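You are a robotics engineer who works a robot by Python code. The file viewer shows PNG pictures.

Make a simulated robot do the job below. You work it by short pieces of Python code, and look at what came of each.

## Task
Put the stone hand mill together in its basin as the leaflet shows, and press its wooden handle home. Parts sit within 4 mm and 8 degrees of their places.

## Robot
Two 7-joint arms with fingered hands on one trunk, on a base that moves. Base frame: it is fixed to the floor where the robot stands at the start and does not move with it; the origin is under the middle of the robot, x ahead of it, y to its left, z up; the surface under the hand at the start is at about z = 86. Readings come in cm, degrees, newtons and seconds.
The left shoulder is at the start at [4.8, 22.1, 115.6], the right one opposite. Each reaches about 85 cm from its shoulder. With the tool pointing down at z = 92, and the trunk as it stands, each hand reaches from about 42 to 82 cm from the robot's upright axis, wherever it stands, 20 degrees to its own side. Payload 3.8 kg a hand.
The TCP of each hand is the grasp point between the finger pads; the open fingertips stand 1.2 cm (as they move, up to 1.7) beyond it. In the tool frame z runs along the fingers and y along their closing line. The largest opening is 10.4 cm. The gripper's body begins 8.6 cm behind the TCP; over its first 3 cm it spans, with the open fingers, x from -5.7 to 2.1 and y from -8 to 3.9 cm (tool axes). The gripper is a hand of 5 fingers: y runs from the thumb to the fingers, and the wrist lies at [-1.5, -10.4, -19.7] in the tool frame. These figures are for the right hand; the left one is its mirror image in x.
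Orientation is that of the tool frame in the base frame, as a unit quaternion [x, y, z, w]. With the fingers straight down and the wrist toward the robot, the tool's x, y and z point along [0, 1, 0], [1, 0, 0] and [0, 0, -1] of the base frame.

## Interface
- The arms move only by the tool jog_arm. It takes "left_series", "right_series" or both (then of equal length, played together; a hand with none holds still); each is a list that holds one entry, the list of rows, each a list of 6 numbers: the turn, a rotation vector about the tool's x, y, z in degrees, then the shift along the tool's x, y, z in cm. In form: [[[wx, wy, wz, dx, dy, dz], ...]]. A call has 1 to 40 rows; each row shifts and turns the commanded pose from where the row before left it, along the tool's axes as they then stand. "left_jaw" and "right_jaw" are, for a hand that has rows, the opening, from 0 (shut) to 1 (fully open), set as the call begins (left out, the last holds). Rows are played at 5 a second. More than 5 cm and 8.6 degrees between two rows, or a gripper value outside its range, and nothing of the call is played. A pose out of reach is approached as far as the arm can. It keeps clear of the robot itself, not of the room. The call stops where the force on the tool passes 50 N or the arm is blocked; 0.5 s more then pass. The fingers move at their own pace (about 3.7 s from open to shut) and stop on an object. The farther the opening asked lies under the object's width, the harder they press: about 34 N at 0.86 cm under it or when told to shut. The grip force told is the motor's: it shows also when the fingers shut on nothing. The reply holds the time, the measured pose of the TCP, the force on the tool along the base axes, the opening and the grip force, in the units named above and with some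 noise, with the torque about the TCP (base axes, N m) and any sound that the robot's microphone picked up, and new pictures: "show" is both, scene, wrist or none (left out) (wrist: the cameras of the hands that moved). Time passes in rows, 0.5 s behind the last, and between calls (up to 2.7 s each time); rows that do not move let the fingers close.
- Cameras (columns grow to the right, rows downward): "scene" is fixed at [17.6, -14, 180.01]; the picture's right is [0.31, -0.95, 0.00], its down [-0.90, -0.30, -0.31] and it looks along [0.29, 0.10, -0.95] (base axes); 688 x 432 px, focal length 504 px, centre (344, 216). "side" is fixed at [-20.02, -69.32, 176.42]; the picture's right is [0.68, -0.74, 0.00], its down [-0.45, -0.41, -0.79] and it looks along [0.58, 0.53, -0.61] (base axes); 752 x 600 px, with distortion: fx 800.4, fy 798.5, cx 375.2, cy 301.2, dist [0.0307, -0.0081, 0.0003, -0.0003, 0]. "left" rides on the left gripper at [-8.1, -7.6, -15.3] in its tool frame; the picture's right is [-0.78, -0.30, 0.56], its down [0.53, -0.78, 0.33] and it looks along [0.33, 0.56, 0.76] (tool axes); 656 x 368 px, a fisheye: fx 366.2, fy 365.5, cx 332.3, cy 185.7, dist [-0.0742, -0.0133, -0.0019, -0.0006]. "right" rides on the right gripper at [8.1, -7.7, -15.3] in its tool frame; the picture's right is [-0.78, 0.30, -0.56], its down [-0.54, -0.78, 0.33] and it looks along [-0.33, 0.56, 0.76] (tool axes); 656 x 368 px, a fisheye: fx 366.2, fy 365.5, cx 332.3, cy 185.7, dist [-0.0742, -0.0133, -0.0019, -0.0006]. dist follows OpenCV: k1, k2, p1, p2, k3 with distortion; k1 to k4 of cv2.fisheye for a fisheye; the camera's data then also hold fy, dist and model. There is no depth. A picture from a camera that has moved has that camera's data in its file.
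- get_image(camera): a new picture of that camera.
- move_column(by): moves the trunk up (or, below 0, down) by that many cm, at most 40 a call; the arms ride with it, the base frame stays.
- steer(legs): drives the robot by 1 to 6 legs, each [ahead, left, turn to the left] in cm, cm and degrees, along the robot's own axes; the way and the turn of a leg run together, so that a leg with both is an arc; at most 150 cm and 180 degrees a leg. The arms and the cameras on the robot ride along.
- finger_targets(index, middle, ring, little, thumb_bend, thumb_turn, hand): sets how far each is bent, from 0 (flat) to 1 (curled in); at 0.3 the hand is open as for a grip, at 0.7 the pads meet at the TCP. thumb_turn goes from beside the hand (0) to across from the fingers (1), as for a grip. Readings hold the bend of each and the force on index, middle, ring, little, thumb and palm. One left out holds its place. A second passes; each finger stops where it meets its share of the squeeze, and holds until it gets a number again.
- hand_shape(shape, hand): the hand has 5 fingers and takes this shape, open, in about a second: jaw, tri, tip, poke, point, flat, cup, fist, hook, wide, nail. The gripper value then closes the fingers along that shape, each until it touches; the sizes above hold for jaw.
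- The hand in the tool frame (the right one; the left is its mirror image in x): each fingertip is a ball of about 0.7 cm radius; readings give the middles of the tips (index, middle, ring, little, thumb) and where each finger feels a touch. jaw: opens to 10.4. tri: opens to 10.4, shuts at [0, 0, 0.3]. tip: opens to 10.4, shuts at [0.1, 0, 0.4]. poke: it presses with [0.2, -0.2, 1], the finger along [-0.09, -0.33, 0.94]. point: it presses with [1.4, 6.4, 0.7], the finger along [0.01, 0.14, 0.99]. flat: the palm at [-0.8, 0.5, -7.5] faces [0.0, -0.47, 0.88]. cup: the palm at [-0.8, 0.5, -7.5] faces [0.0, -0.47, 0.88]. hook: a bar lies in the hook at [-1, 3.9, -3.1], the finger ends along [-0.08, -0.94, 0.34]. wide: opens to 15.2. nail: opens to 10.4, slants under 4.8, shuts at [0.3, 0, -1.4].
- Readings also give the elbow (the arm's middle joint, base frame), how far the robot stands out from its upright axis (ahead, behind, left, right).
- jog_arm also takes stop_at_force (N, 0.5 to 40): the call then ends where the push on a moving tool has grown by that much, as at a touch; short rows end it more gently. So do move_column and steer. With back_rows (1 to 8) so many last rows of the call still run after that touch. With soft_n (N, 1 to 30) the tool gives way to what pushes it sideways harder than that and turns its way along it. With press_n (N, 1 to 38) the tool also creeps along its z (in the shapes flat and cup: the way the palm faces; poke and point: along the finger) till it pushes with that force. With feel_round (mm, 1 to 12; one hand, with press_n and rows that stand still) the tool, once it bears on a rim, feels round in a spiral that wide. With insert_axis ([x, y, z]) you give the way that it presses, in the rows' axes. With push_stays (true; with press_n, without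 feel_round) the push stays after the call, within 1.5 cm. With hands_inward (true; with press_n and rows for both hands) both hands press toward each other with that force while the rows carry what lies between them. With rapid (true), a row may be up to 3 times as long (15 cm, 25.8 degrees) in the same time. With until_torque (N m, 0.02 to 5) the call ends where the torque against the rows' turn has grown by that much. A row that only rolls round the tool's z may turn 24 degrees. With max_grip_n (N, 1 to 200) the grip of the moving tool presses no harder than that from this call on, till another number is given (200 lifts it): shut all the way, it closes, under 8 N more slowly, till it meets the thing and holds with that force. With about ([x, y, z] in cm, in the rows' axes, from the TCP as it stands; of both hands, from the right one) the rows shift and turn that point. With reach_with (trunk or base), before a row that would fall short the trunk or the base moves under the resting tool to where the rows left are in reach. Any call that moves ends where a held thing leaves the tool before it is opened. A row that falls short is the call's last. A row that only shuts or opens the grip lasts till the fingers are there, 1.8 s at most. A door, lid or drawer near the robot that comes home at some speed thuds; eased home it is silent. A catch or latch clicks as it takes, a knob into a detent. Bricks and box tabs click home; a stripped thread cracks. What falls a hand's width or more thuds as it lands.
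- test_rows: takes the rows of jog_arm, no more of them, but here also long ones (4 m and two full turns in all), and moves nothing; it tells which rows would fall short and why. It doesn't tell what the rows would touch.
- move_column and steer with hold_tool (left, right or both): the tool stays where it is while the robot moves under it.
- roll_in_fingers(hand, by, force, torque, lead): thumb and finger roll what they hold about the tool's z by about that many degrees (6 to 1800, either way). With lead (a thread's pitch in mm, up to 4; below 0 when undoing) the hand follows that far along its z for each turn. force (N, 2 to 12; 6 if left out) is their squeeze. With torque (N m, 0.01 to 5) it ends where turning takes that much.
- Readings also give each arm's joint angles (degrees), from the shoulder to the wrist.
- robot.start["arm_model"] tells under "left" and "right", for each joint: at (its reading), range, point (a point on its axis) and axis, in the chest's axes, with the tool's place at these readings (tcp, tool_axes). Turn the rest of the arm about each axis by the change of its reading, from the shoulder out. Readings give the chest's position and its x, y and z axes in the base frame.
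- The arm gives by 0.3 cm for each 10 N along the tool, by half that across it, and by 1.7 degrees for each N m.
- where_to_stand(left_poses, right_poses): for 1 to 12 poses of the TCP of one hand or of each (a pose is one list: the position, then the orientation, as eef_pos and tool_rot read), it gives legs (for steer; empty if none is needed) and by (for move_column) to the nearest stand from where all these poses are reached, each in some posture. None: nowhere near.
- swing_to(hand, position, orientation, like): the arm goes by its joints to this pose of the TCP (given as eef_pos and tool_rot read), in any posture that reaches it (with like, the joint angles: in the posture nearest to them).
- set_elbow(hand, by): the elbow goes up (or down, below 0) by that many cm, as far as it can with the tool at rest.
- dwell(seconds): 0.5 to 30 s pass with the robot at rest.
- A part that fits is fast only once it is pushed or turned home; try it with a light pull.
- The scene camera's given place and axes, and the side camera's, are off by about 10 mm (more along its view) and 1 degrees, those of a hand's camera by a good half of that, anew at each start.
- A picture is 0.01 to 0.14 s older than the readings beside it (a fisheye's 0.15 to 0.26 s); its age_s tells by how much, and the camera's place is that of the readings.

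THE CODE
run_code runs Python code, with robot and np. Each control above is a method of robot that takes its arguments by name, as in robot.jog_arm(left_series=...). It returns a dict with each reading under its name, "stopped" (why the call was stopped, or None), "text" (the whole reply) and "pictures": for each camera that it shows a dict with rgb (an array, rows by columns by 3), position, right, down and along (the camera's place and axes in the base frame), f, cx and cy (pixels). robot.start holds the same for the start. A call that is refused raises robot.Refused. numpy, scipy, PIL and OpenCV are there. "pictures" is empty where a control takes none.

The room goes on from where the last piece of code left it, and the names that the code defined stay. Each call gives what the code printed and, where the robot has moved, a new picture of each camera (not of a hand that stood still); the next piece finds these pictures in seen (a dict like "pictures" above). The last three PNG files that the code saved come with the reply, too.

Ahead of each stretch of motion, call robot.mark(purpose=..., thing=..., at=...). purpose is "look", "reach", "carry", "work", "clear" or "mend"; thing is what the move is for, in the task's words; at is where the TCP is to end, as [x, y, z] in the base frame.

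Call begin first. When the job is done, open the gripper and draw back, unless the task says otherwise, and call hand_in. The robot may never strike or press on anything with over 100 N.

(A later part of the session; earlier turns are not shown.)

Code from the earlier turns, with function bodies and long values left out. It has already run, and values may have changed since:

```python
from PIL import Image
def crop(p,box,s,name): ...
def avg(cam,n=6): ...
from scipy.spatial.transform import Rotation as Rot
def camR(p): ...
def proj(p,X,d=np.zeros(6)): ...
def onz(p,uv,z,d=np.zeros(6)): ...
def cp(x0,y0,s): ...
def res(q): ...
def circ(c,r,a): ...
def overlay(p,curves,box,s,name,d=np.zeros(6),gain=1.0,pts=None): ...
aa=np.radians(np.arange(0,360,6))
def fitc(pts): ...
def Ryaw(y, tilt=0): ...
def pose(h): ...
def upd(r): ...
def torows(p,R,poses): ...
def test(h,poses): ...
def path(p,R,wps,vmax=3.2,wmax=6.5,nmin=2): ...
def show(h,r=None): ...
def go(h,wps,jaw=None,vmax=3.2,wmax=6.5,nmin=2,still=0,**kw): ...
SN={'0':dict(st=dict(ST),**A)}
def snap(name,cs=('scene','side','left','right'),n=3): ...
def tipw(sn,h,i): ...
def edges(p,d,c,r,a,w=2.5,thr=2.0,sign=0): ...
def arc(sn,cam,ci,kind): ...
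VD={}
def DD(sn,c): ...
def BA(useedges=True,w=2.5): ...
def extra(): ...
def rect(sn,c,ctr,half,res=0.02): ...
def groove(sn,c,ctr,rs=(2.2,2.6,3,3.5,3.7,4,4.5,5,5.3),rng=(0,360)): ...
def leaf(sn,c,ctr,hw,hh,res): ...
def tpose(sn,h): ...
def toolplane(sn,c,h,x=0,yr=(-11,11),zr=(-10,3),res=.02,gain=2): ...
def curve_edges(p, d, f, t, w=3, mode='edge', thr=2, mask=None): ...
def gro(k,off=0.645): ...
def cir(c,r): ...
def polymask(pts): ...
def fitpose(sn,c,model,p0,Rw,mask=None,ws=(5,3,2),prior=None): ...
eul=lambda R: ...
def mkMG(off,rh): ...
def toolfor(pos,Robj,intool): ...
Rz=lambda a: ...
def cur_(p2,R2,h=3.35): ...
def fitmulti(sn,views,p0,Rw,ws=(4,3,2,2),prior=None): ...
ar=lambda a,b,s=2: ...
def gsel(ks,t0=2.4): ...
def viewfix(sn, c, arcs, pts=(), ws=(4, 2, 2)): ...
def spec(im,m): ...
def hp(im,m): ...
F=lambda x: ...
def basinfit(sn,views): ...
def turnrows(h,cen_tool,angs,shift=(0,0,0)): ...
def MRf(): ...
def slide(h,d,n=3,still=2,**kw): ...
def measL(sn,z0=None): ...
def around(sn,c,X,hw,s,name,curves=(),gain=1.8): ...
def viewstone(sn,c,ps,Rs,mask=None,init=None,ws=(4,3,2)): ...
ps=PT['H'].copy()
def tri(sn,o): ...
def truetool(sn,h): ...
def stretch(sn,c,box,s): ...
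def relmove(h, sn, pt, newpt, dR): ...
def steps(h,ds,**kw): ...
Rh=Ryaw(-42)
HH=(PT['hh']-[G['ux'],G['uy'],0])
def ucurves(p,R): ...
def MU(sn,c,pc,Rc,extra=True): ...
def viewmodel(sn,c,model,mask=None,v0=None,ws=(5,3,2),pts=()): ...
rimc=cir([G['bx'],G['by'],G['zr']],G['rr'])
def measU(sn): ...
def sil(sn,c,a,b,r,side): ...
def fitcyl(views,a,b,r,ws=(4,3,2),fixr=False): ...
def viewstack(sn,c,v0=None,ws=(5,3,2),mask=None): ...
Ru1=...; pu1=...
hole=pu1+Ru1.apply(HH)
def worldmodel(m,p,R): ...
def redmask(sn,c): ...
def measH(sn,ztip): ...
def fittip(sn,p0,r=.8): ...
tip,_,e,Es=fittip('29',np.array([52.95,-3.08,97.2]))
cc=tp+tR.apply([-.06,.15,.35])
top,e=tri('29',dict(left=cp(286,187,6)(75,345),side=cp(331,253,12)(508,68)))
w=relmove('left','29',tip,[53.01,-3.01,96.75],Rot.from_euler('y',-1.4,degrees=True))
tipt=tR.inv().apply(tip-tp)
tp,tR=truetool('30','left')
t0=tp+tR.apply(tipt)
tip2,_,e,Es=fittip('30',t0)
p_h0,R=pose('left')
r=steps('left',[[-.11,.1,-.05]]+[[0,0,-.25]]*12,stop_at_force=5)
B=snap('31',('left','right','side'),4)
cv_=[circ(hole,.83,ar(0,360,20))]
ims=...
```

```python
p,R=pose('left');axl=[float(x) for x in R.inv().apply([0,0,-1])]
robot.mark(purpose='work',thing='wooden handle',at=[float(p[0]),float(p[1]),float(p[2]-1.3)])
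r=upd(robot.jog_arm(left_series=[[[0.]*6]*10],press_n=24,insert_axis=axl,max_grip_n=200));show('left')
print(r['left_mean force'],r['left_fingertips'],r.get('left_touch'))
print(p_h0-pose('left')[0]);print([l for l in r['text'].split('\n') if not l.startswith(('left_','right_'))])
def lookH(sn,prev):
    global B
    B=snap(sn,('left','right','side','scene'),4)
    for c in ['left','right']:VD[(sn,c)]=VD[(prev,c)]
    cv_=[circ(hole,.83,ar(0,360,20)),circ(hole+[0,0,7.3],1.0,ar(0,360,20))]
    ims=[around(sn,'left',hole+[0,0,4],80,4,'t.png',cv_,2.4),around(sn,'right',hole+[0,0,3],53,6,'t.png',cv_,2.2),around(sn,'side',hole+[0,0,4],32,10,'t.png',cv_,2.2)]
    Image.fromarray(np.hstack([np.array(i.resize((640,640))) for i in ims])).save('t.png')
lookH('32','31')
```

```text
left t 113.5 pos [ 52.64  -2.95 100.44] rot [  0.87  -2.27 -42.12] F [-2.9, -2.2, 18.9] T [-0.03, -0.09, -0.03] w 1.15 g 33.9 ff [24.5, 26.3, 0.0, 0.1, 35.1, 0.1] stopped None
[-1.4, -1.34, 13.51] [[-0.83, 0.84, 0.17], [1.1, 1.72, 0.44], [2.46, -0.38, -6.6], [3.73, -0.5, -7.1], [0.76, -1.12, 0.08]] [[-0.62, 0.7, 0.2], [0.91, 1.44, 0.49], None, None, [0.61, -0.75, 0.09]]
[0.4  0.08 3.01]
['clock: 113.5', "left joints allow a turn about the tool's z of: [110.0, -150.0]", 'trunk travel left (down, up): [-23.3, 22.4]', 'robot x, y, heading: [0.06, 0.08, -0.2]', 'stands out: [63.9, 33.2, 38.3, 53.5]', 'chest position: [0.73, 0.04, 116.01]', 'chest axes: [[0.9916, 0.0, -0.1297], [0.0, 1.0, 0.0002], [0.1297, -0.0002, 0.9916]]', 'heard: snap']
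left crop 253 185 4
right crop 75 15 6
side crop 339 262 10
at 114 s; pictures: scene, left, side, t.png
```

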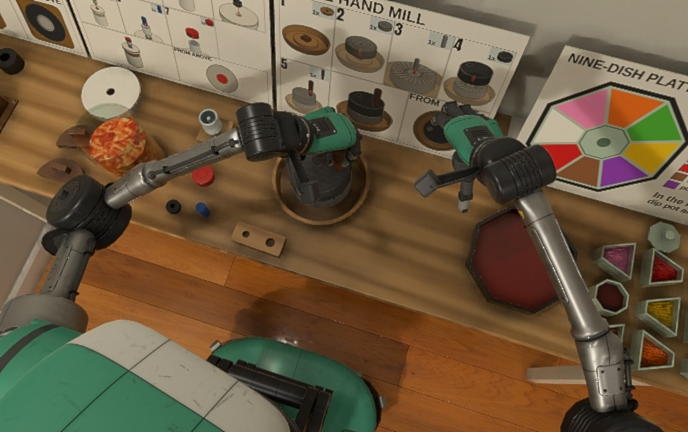

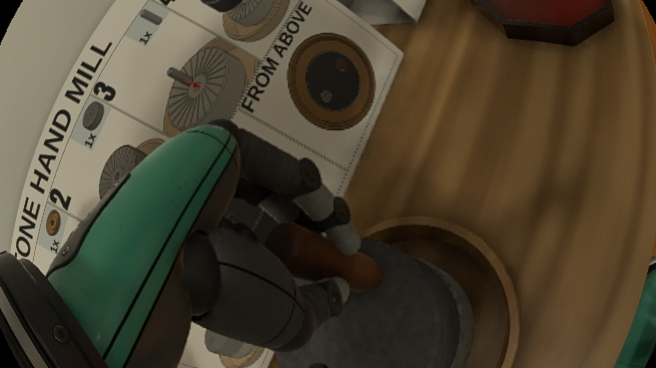

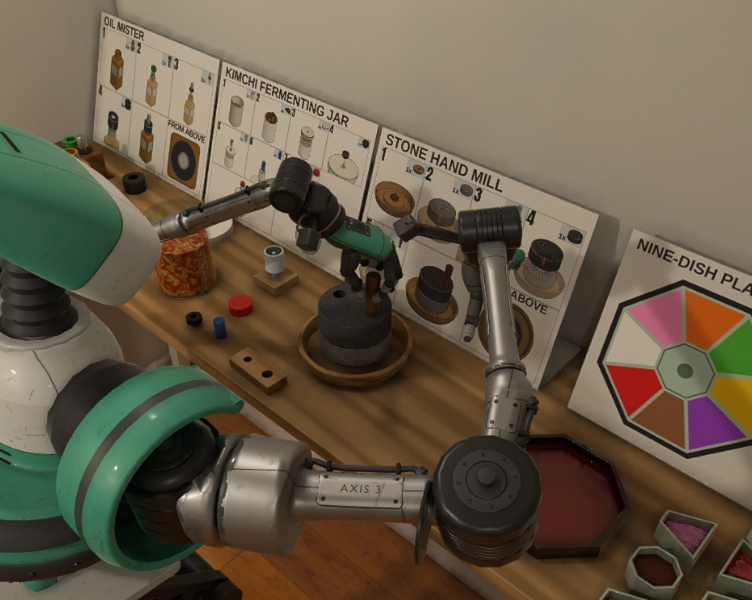

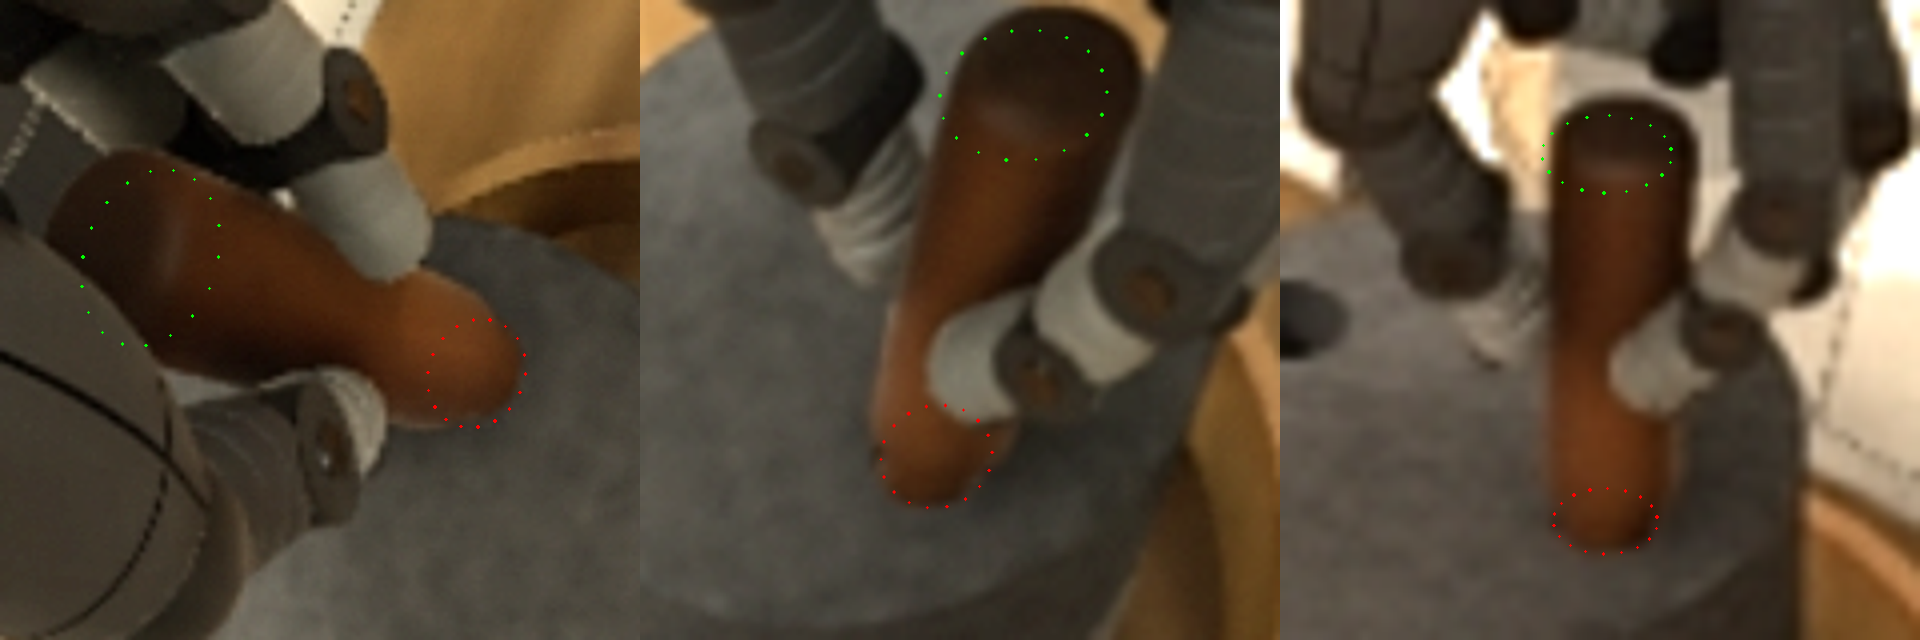

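```python
p,R=pose('left')
robot.mark(purpose='work',thing='wooden handle',at=[float(p[0]),float(p[1]),float(p[2]+.2)])
r=steps('left',[[0,0,.07]]*8,stop_at_force=4.5,max_grip_n=22)
print(r['left_fingertips'],r.get('left_touch'))
print(pose('left')[0]-p);print([l for l in r['text'].split('\n') if not l.startswith(('left_','right_'))])
lookH('33','32')
```

```text
left t 114.5 pos [ 52.68  -2.83 100.54] rot [  0.64  -1.66 -42.11] F [-2.0, 1.5, 0.1] T [0.02, -0.05, 0.05] w 0.97 g 25.0 ff [26.5, 27.7, 0.0, 0.0, 20.6, 0.0] stopped stopped in row 2 (left hand): the force on the tool changed by as much as was asked; the commanded pose now lies on the row's line, as far along as the tool got
[[-1.1, 1.01, 0.26], [1.13, 1.75, 0.62], [2.46, -0.38, -6.6], [3.73, -0.5, -7.1], [0.41, -1.23, 0.21]] [[-0.83, 0.87, 0.33], [0.79, 1.38, 0.57], None, None, [0.35, -0.71, 0.22]]
[0.04 0.12 0.1 ]
['clock: 114.5', "left joints allow a turn about the tool's z of: [110.0, -150.0]", 'trunk travel left (down, up): [-23.3, 22.4]', 'robot x, y, heading: [0.07, 0.09, -0.2]', 'stands out: [64.1, 33.2, 38.3, 53.5]', 'chest position: [0.79, 0.01, 116.01]', 'chest axes: [[0.9913, 0.0002, -0.1318], [-0.0003, 1.0, -0.0003], [0.1318, 0.0003, 0.9913]]', "stopped in row 2 (left hand): the force on the tool changed by as much as was asked; the commanded pose now lies on the row's line, as far along as the tool got"]
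left crop 252 182 4
right crop 72 16 6
side crop 339 262 10
at 114 s; pictures: scene, side, t.png
```

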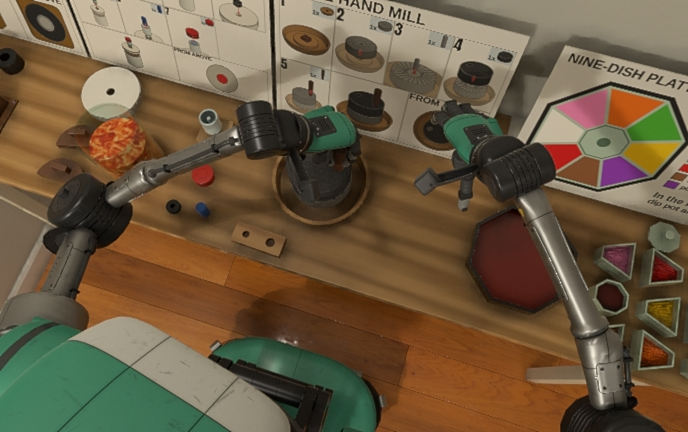

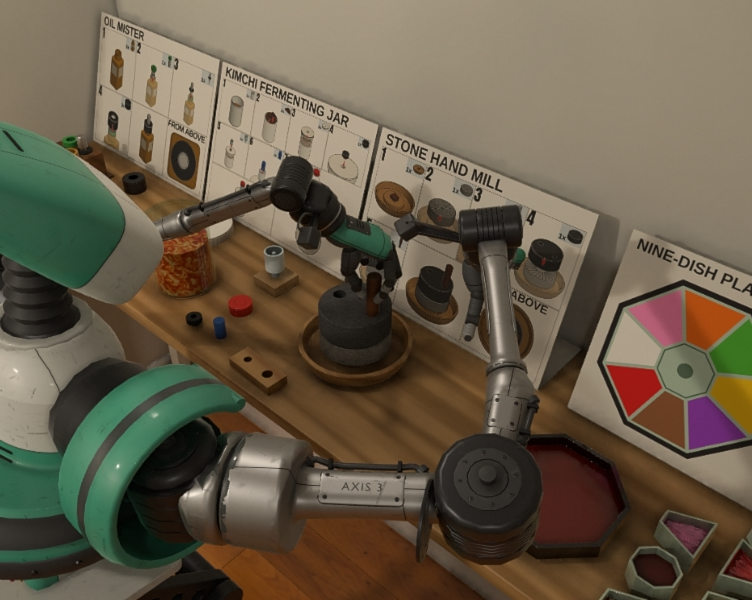

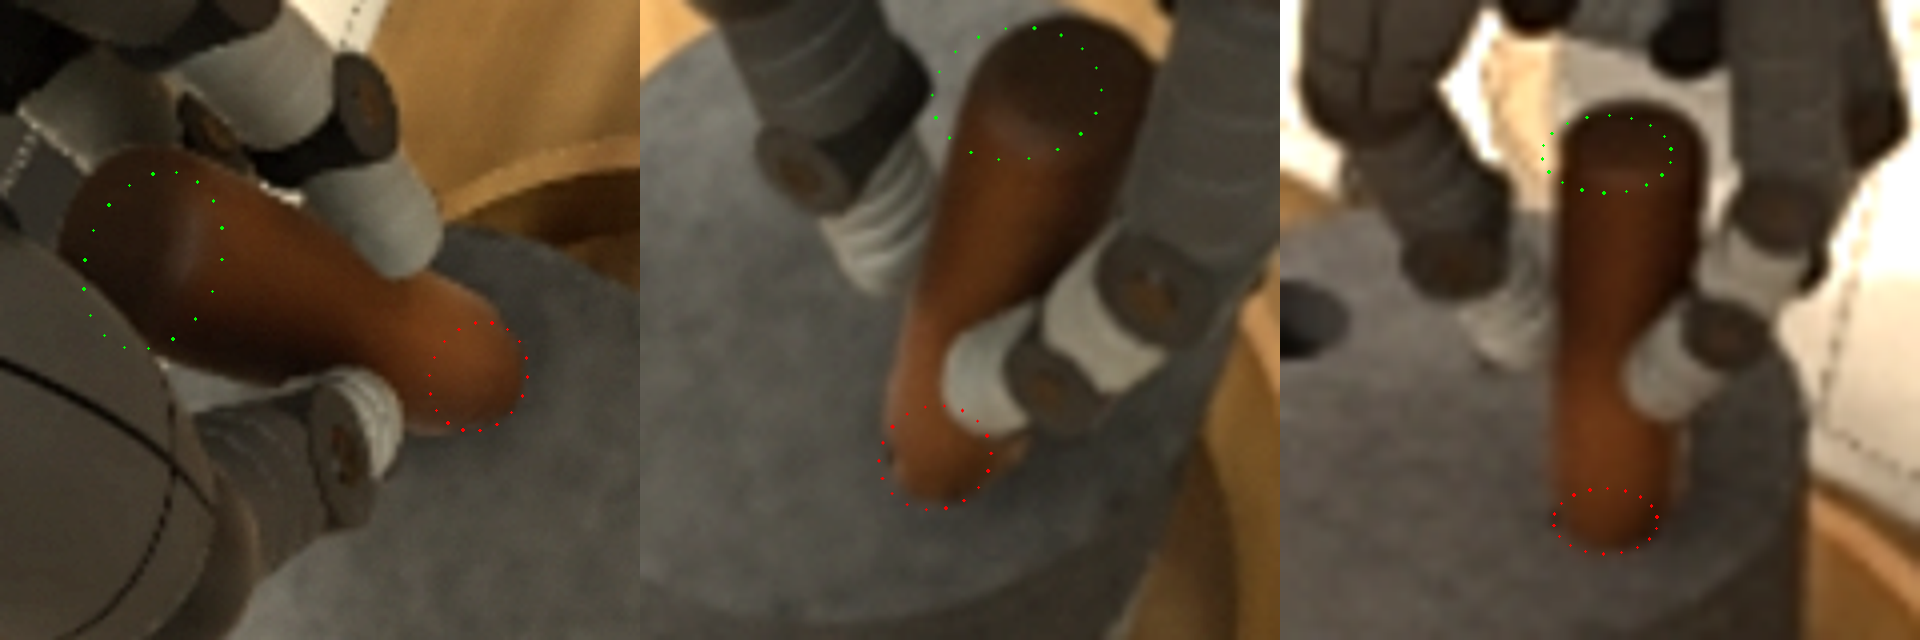

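```python
p,R=pose('left')
r=steps('left',[[-.1,.07,.06],[-.1,.07,.07],[0,0,.07],[0,0,0],[0,0,0],[0,0,0]])
print(r['left_mean force'],r['left_fingertips'],r.get('left_touch'))
print(pose('left')[0]-p);print([l for l in r['text'].split('\n') if not l.startswith(('left_','right_'))])
lookH('34','33')
```

```text
left t 115.8 pos [ 52.76  -2.83 100.42] rot [  0.78  -1.35 -42.11] F [-0.9, -3.4, -2.0] T [-0.05, -0.05, -0.07] w 1.15 g 21.7 ff [20.1, 19.5, 0.0, 0.1, 17.3, 0.0] stopped None
[-1.01, -3.53, -1.63] [[-1.04, 1.06, 0.3], [0.93, 1.8, 0.54], [2.46, -0.38, -6.6], [3.73, -0.5, -7.1], [0.5, -1.17, 0.21]] [[-0.65, 0.78, 0.25], [0.83, 1.44, 0.62], None, None, [0.48, -0.75, 0.22]]
[ 0.08  0.   -0.12]
['clock: 115.8', "left joints allow a turn about the tool's z of: [110.0, -150.0]", 'trunk travel left (down, up): [-23.3, 22.4]', 'robot x, y, heading: [0.06, 0.08, -0.2]', 'stands out: [64.1, 33.2, 38.3, 53.6]', 'chest position: [0.94, -0.14, 115.99]', 'chest axes: [[0.9912, 0.0, -0.1321], [0.0, 1.0, 0.0007], [0.1321, -0.0007, 0.9912]]']
left crop 253 183 4
right crop 72 13 6
side crop 339 262 10
at 116 s; pictures: scene, side, t.png
```

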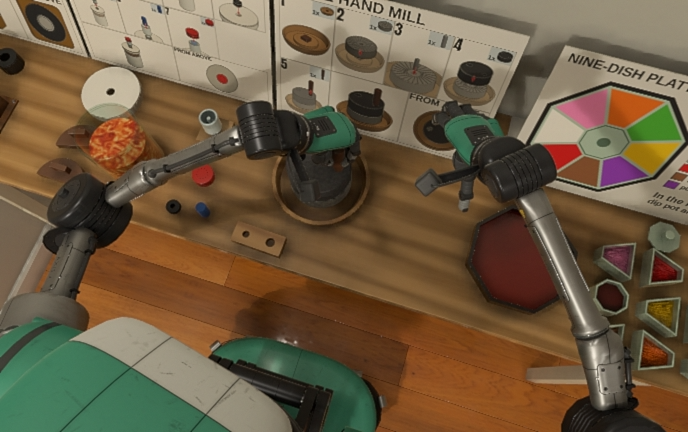

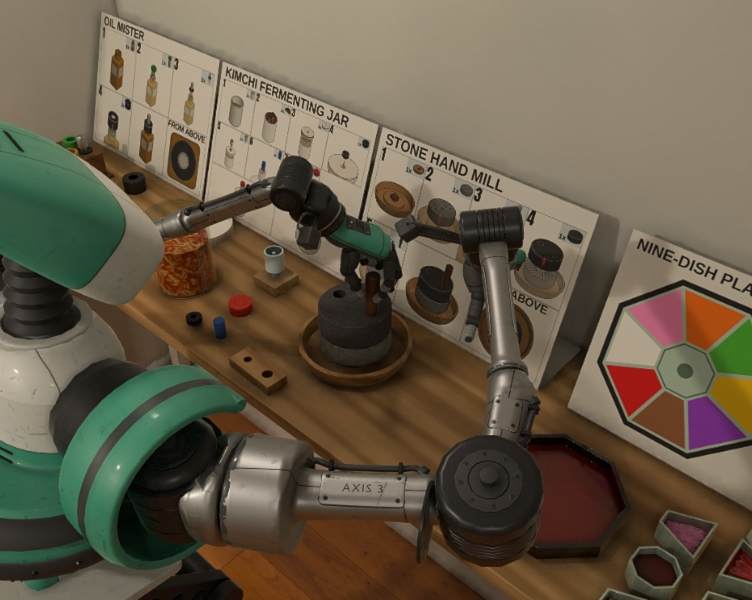

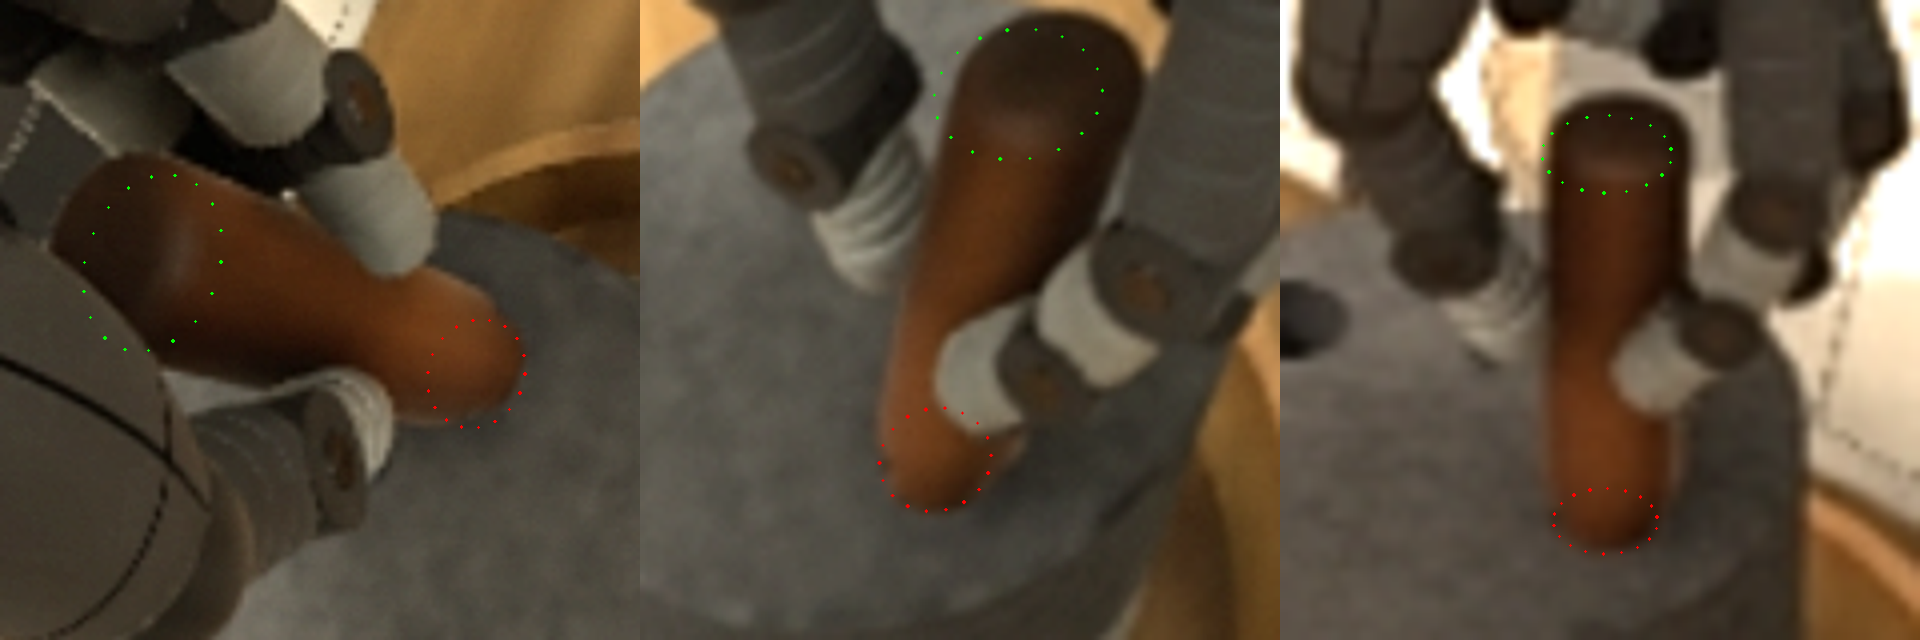

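```python
p,R=pose('left')
r=steps('left',[[-.02,-.05,.07],[0,-.02,.07],[0,0,0],[0,0,0]])
print(r['left_mean force'],r['left_fingertips'],r.get('left_touch'))
print(pose('left')[0]-p);print([l for l in r['text'].split('\n') if not l.startswith(('left_','right_'))])
lookH('35','34')
```

```text
left t 116.7 pos [ 52.71  -2.78 100.44] rot [  0.83  -1.24 -42.11] F [0.0, -2.4, -3.6] T [-0.09, -0.04, -0.03] w 1.14 g 21.9 ff [19.6, 19.2, 0.0, 0.0, 17.0, 0.0] stopped None
[-0.01, -3.51, -3.84] [[-1.04, 1.06, 0.3], [0.97, 1.8, 0.63], [2.46, -0.38, -6.6], [3.73, -0.5, -7.1], [0.5, -1.17, 0.21]] [[-0.65, 0.81, 0.34], [0.76, 1.5, 0.56], None, None, [0.49, -0.67, 0.15]]
[-0.05  0.05  0.02]
['clock: 116.7', "left joints allow a turn about the tool's z of: [110.0, -150.0]", 'trunk travel left (down, up): [-23.3, 22.4]', 'robot x, y, heading: [0.06, 0.08, -0.2]', 'stands out: [64.1, 33.2, 38.3, 53.6]', 'chest position: [0.99, -0.13, 115.99]', 'chest axes: [[0.9912, 0.0001, -0.1326], [0.0, 1.0, 0.0006], [0.1326, -0.0006, 0.9912]]']
left crop 253 182 4
right crop 70 15 6
side crop 339 262 10
at 117 s; pictures: scene, side, t.png
```

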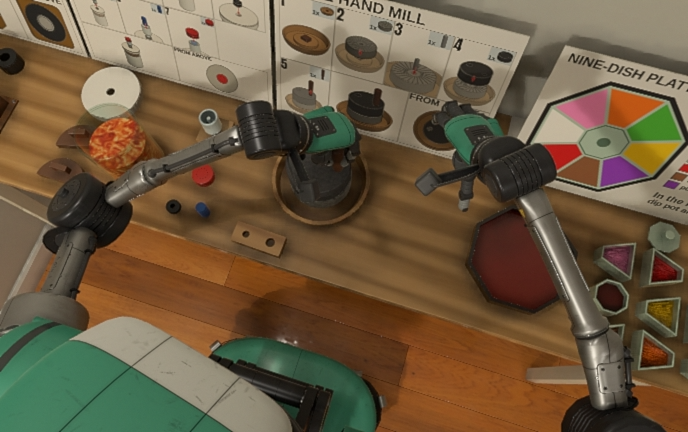

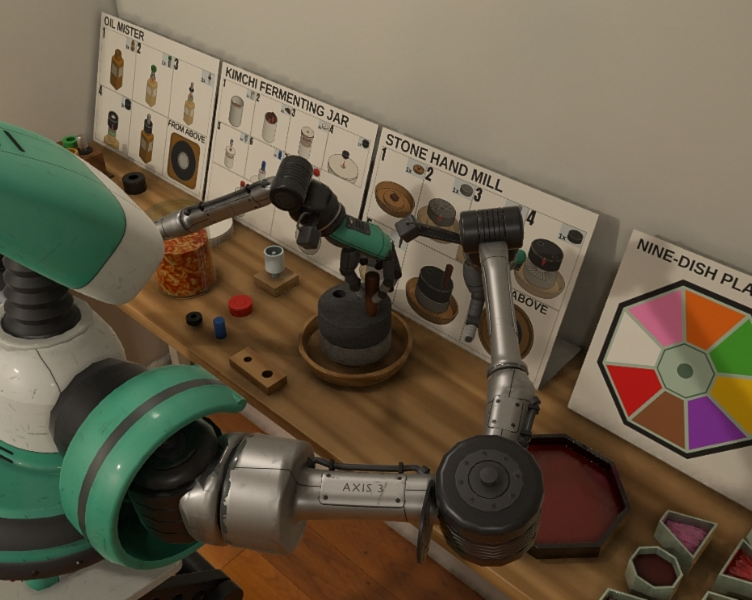

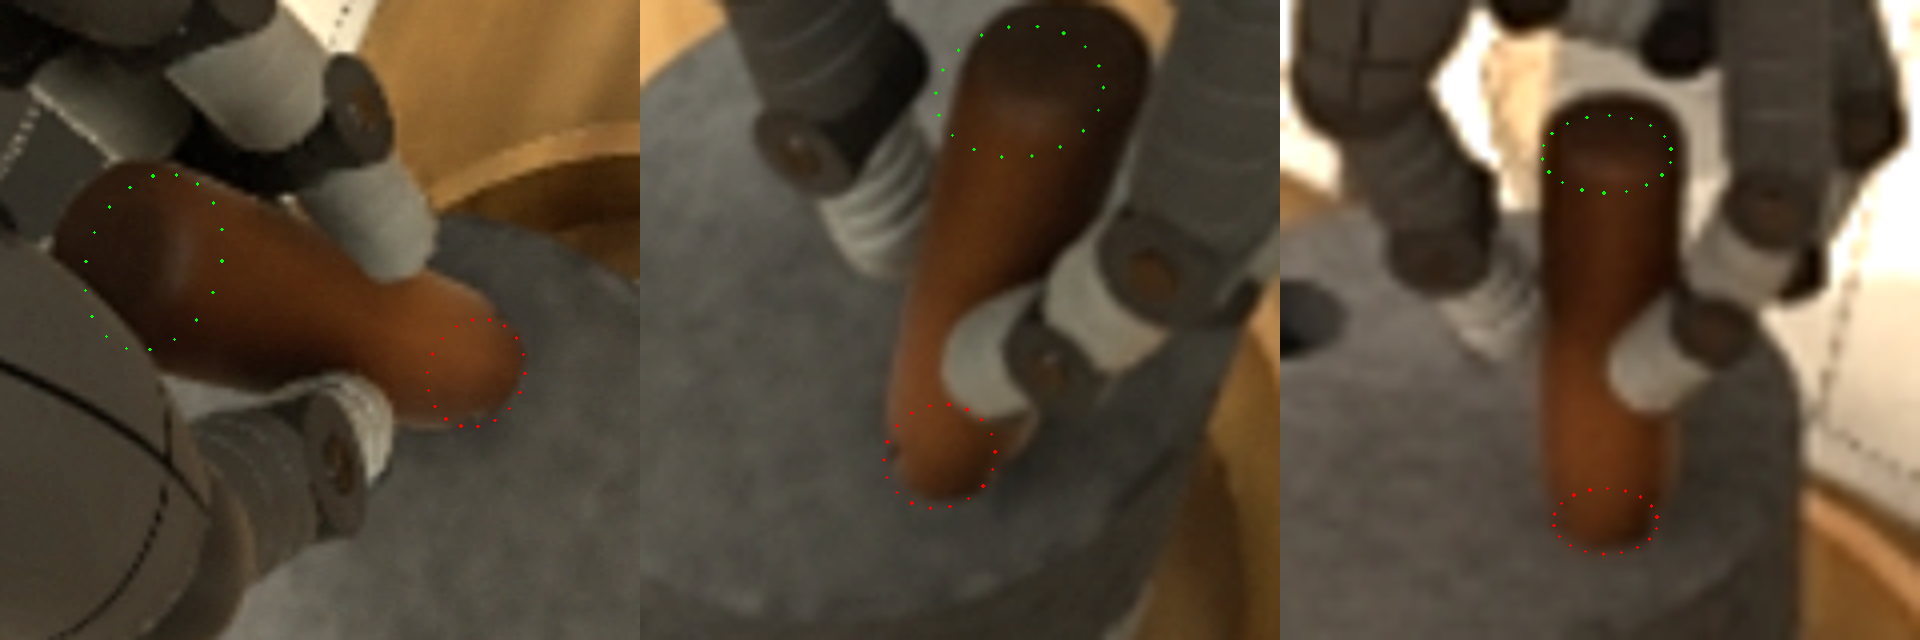

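```python
p,R=pose('left')
pe=np.array([44,14,108.])
wp=[(p+[.1,0,4.2],R),(p+[-1.5,3,7],Rh),(pe,Rh)]
t=test('left',path(p,R,wp));print(t[:80])
robot.mark(purpose='clear',thing='wooden handle',at=[float(x) for x in pe])
r=steps('left',[[.03,-.06,-.15],[.03,-.06,-.12]],left_jaw=0.45)
if r['left_width']>3.8 and t.startswith('every'):
    r=go('left',wp,jaw=0.8)
print([l for l in r['text'].split('\n') if not l.startswith(('left_','right_'))])
B=snap('36',n=4)
```

```text
every row is in reach
left fingertips at the last pose, as now bent (base frame)
left t 117.6 pos [ 52.84  -2.84 100.39] rot [  0.88  -1.4  -41.96] F [-0.1, 0.3, 0.2] T [-0.03, 0.04, -0.01] w 1.86 g 0.0 ff [0.3, 0.0, 0.1, 0.1, 0.0, 0.0] stopped None
['clock: 117.6', "left joints allow a turn about the tool's z of: [110.0, -150.0]", 'trunk travel left (down, up): [-23.3, 22.4]', 'robot x, y, heading: [0.06, 0.08, -0.2]', 'stands out: [64.1, 33.2, 38.2, 53.5]', 'chest position: [0.83, -0.1, 116.1]', 'chest axes: [[0.9912, 0.0002, -0.132], [-0.0002, 1.0, 0.0002], [0.132, -0.0001, 0.9912]]']
at 118 s; pictures: scene, left, side
```

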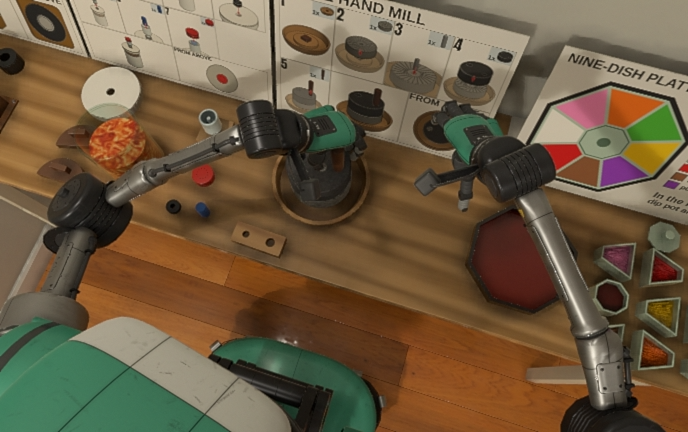

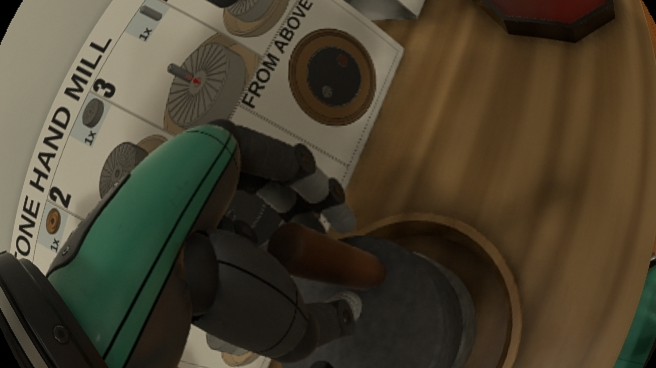

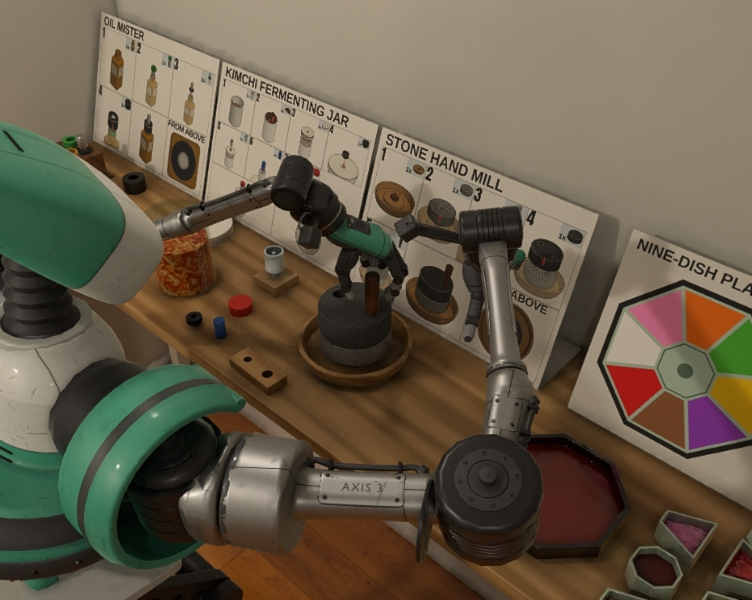

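```python
p,R=pose('left')
r=go('left',[(p+[0,0,4.4],R),(p+[-1.5,3,7],Rh),(pe,Rh)],jaw=1.0)
print([l for l in r['text'].split('\n') if not l.startswith(('left_','right_'))])
B=snap('37',n=5)
bv2=[('scene',[(60,120),(150,215),(275,310)]),('side',[(105,160),(290,340)])]
print('basin start/now',basinfit('0',bv2),basinfit('37',bv2))
pu2,Ru2,e,Es=fitmulti('37',[(c,MU('37',c,pu1,Ru1)[:4],redmask('37',c)) for c in ['scene','side']],pu1,Rz(-2),(3,2,1.5),prior=lambda q:np.degrees(q[3:5])/.05);print('upper',pu2,eul(Ru2),e,'lower',ps)
hole2=pu2+Ru2.apply(HH)
for c in ['left','right']:print(c,viewmodel('37',c,worldmodel(MU('37',c,pu2,Ru2)[:4],pu2,Ru2),redmask('37',c),ws=(4,2,1.5)))
cv_=ucurves(pu2,Ru2)+[circ(hole2+[0,0,7.3],1.0,ar(0,360,20)),circ(ps-[0,0,3.38],6,aa),rimc(aa)]
ims=[around('37',c,ps+[0,0,4],hw,s,'t.png',cv_,2.) for c,hw,s in [('right',87,4),('left',87,4),('side',58,6),('scene',58,6)]]
ims=[np.array(i.crop((0,0,696,696))) for i in ims]
Image.fromarray(np.vstack([np.hstack(ims[:2]),np.hstack(ims[2:])])).save('t.png')
d=np.abs(B['scene']['rgb'].astype(float)-SN['0']['scene']['rgb']).max(2)
Image.fromarray(np.clip(d*4,0,255).astype(np.uint8)).resize((1376,864)).save('d.png')
```

```text
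left t 120.6 pos [ 44.03  14.   108.11] rot [  0.15   0.06 -41.95] F [0.0, 0.5, -0.1] T [0.02, 0.0, 0.02] w 10.21 g 0.2 ff [0.1, 0.1, 0.1, 0.1, 0.0, 0.0] stopped None
['clock: 120.6', "left joints allow a turn about the tool's z of: [180.0, -170.0]", 'trunk travel left (down, up): [-23.3, 22.4]', 'robot x, y, heading: [0.06, 0.08, -0.2]', 'stands out: [64.1, 33.2, 51.2, 53.5]', 'chest position: [0.82, 0.07, 115.88]', 'chest axes: [[0.9911, 0.0, -0.1329], [0.0, 1.0, -0.0001], [0.1329, 0.0001, 0.9911]]']
basin start/now [53.07  0.71] [53.   0.7]
upper [53.17  0.86 96.25] [-0.52  0.   -2.28] 0.17091226204891857 lower [53.12  0.73 91.7 ]
left [-0.1   0.18 -0.08  0.21 -0.18 -0.06]
right [-0.08  0.05  0.01 -0.08 -0.13  0.11]
right crop 22 -26 4
left crop 303 38 4
side crop 296 248 6
scene crop 261 105 6
at 121 s; pictures: scene, left, side, t.png, d.png
```

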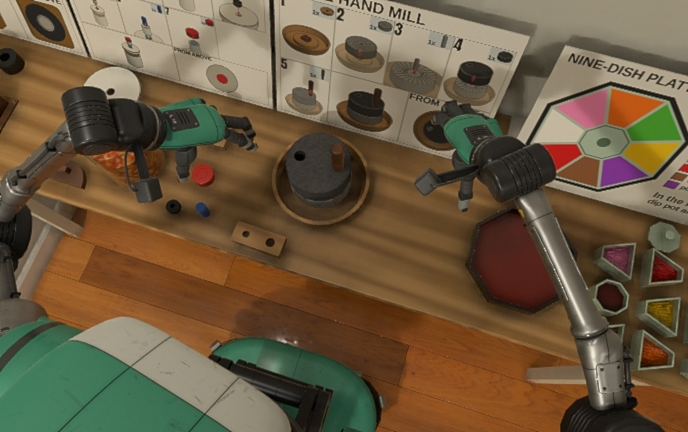

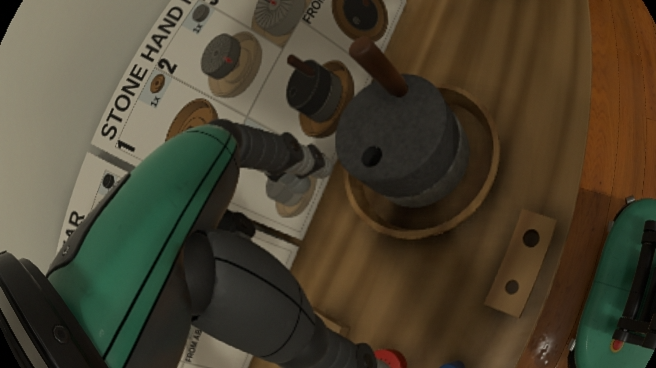

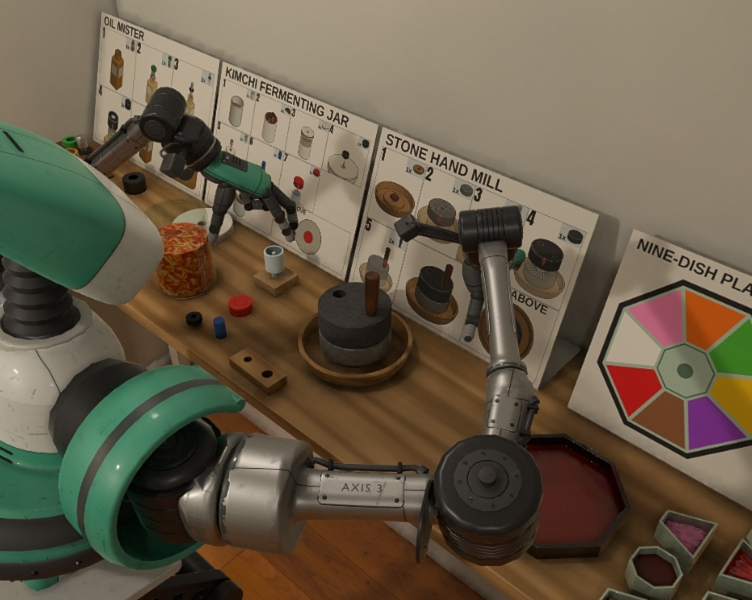

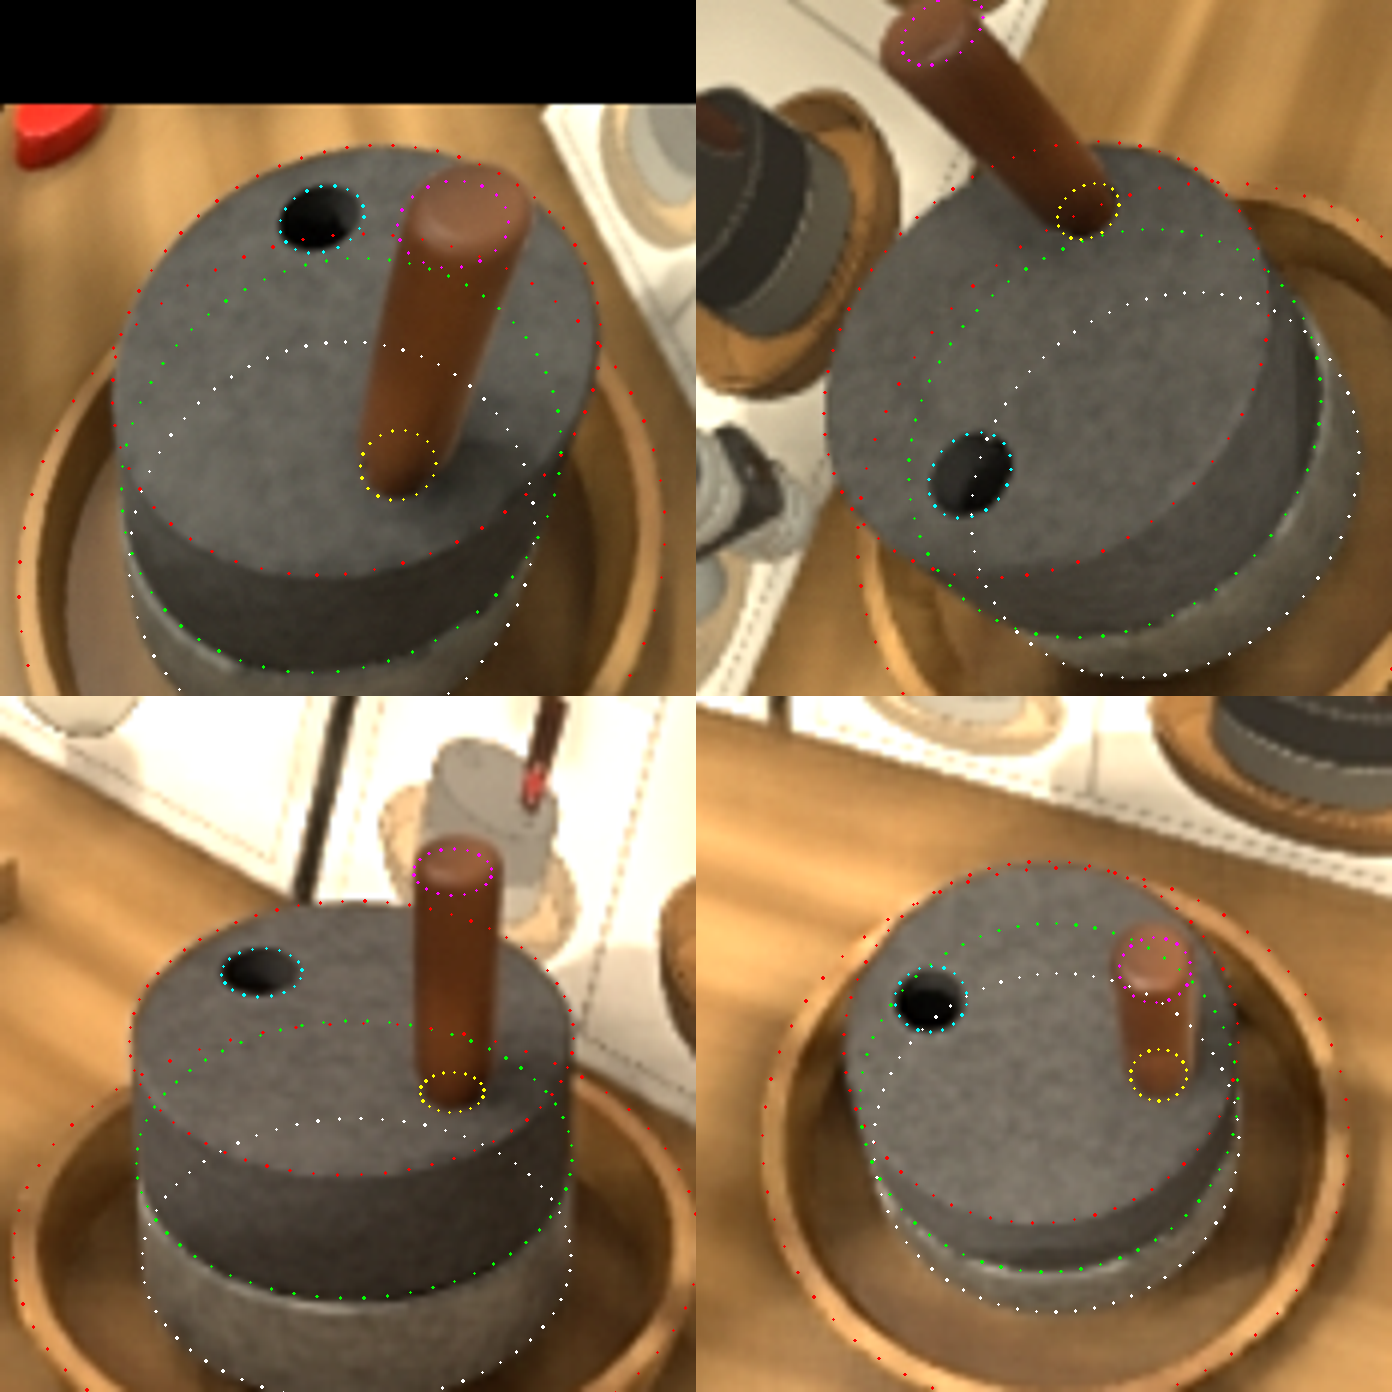

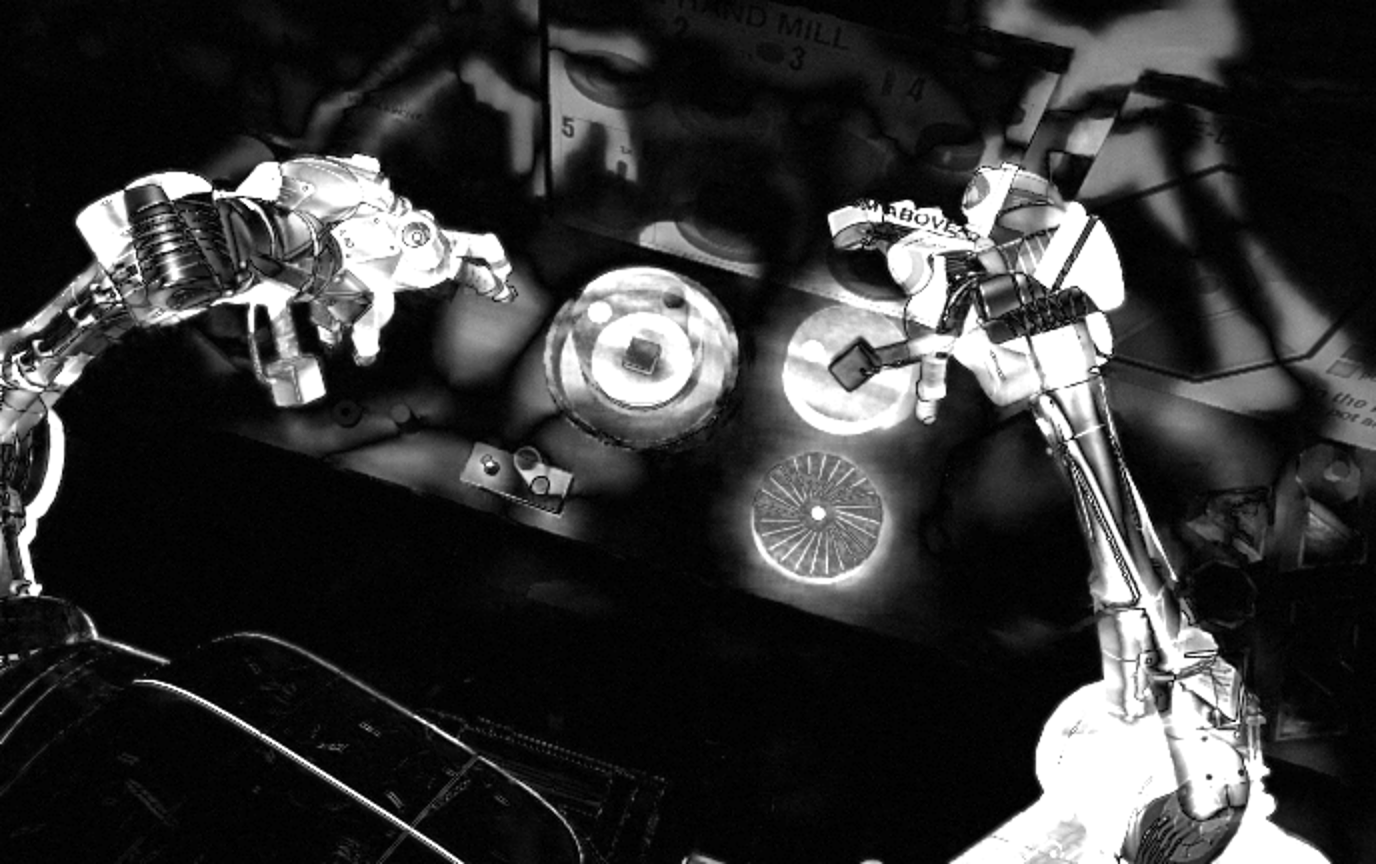

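```python
top,e=tri('37',dict(right=cp(22,-26,4)(466,207),left=cp(303,38,4)(233,33),side=cp(296,248,6)(458,166),scene=cp(261,105,6)(457,263)))
d=top-hole2;print(top,e,'over hole',d,'lean',np.degrees(np.hypot(*d[:2])/d[2]),'upper-lower',pu2-ps)
# leaflet: compare drawn height of handle top over stone top
s_=(756-243)/12;el=np.arcsin((470-205)/513);ytop_c=(470+205)/2;yh=ytop_c+3.8*np.sin(np.radians(35))*s_*np.sin(el)
print(np.degrees(el),(yh-118)/s_/np.cos(el))
```

```text
[ 53.3   -2.79 103.68] [-0.08  0.37 -0.45 -0.13 -0.44 -0.03 -0.05 -0.06] over hole [0.27 0.15 7.41] lean 2.3704562198888377 upper-lower [0.06 0.13 4.54]
31.102400343574622 7.311469236973373
at 121 s; pictures: none, as the robot has not moved
```

Request:
hand_in()

```text
Handed in.
```

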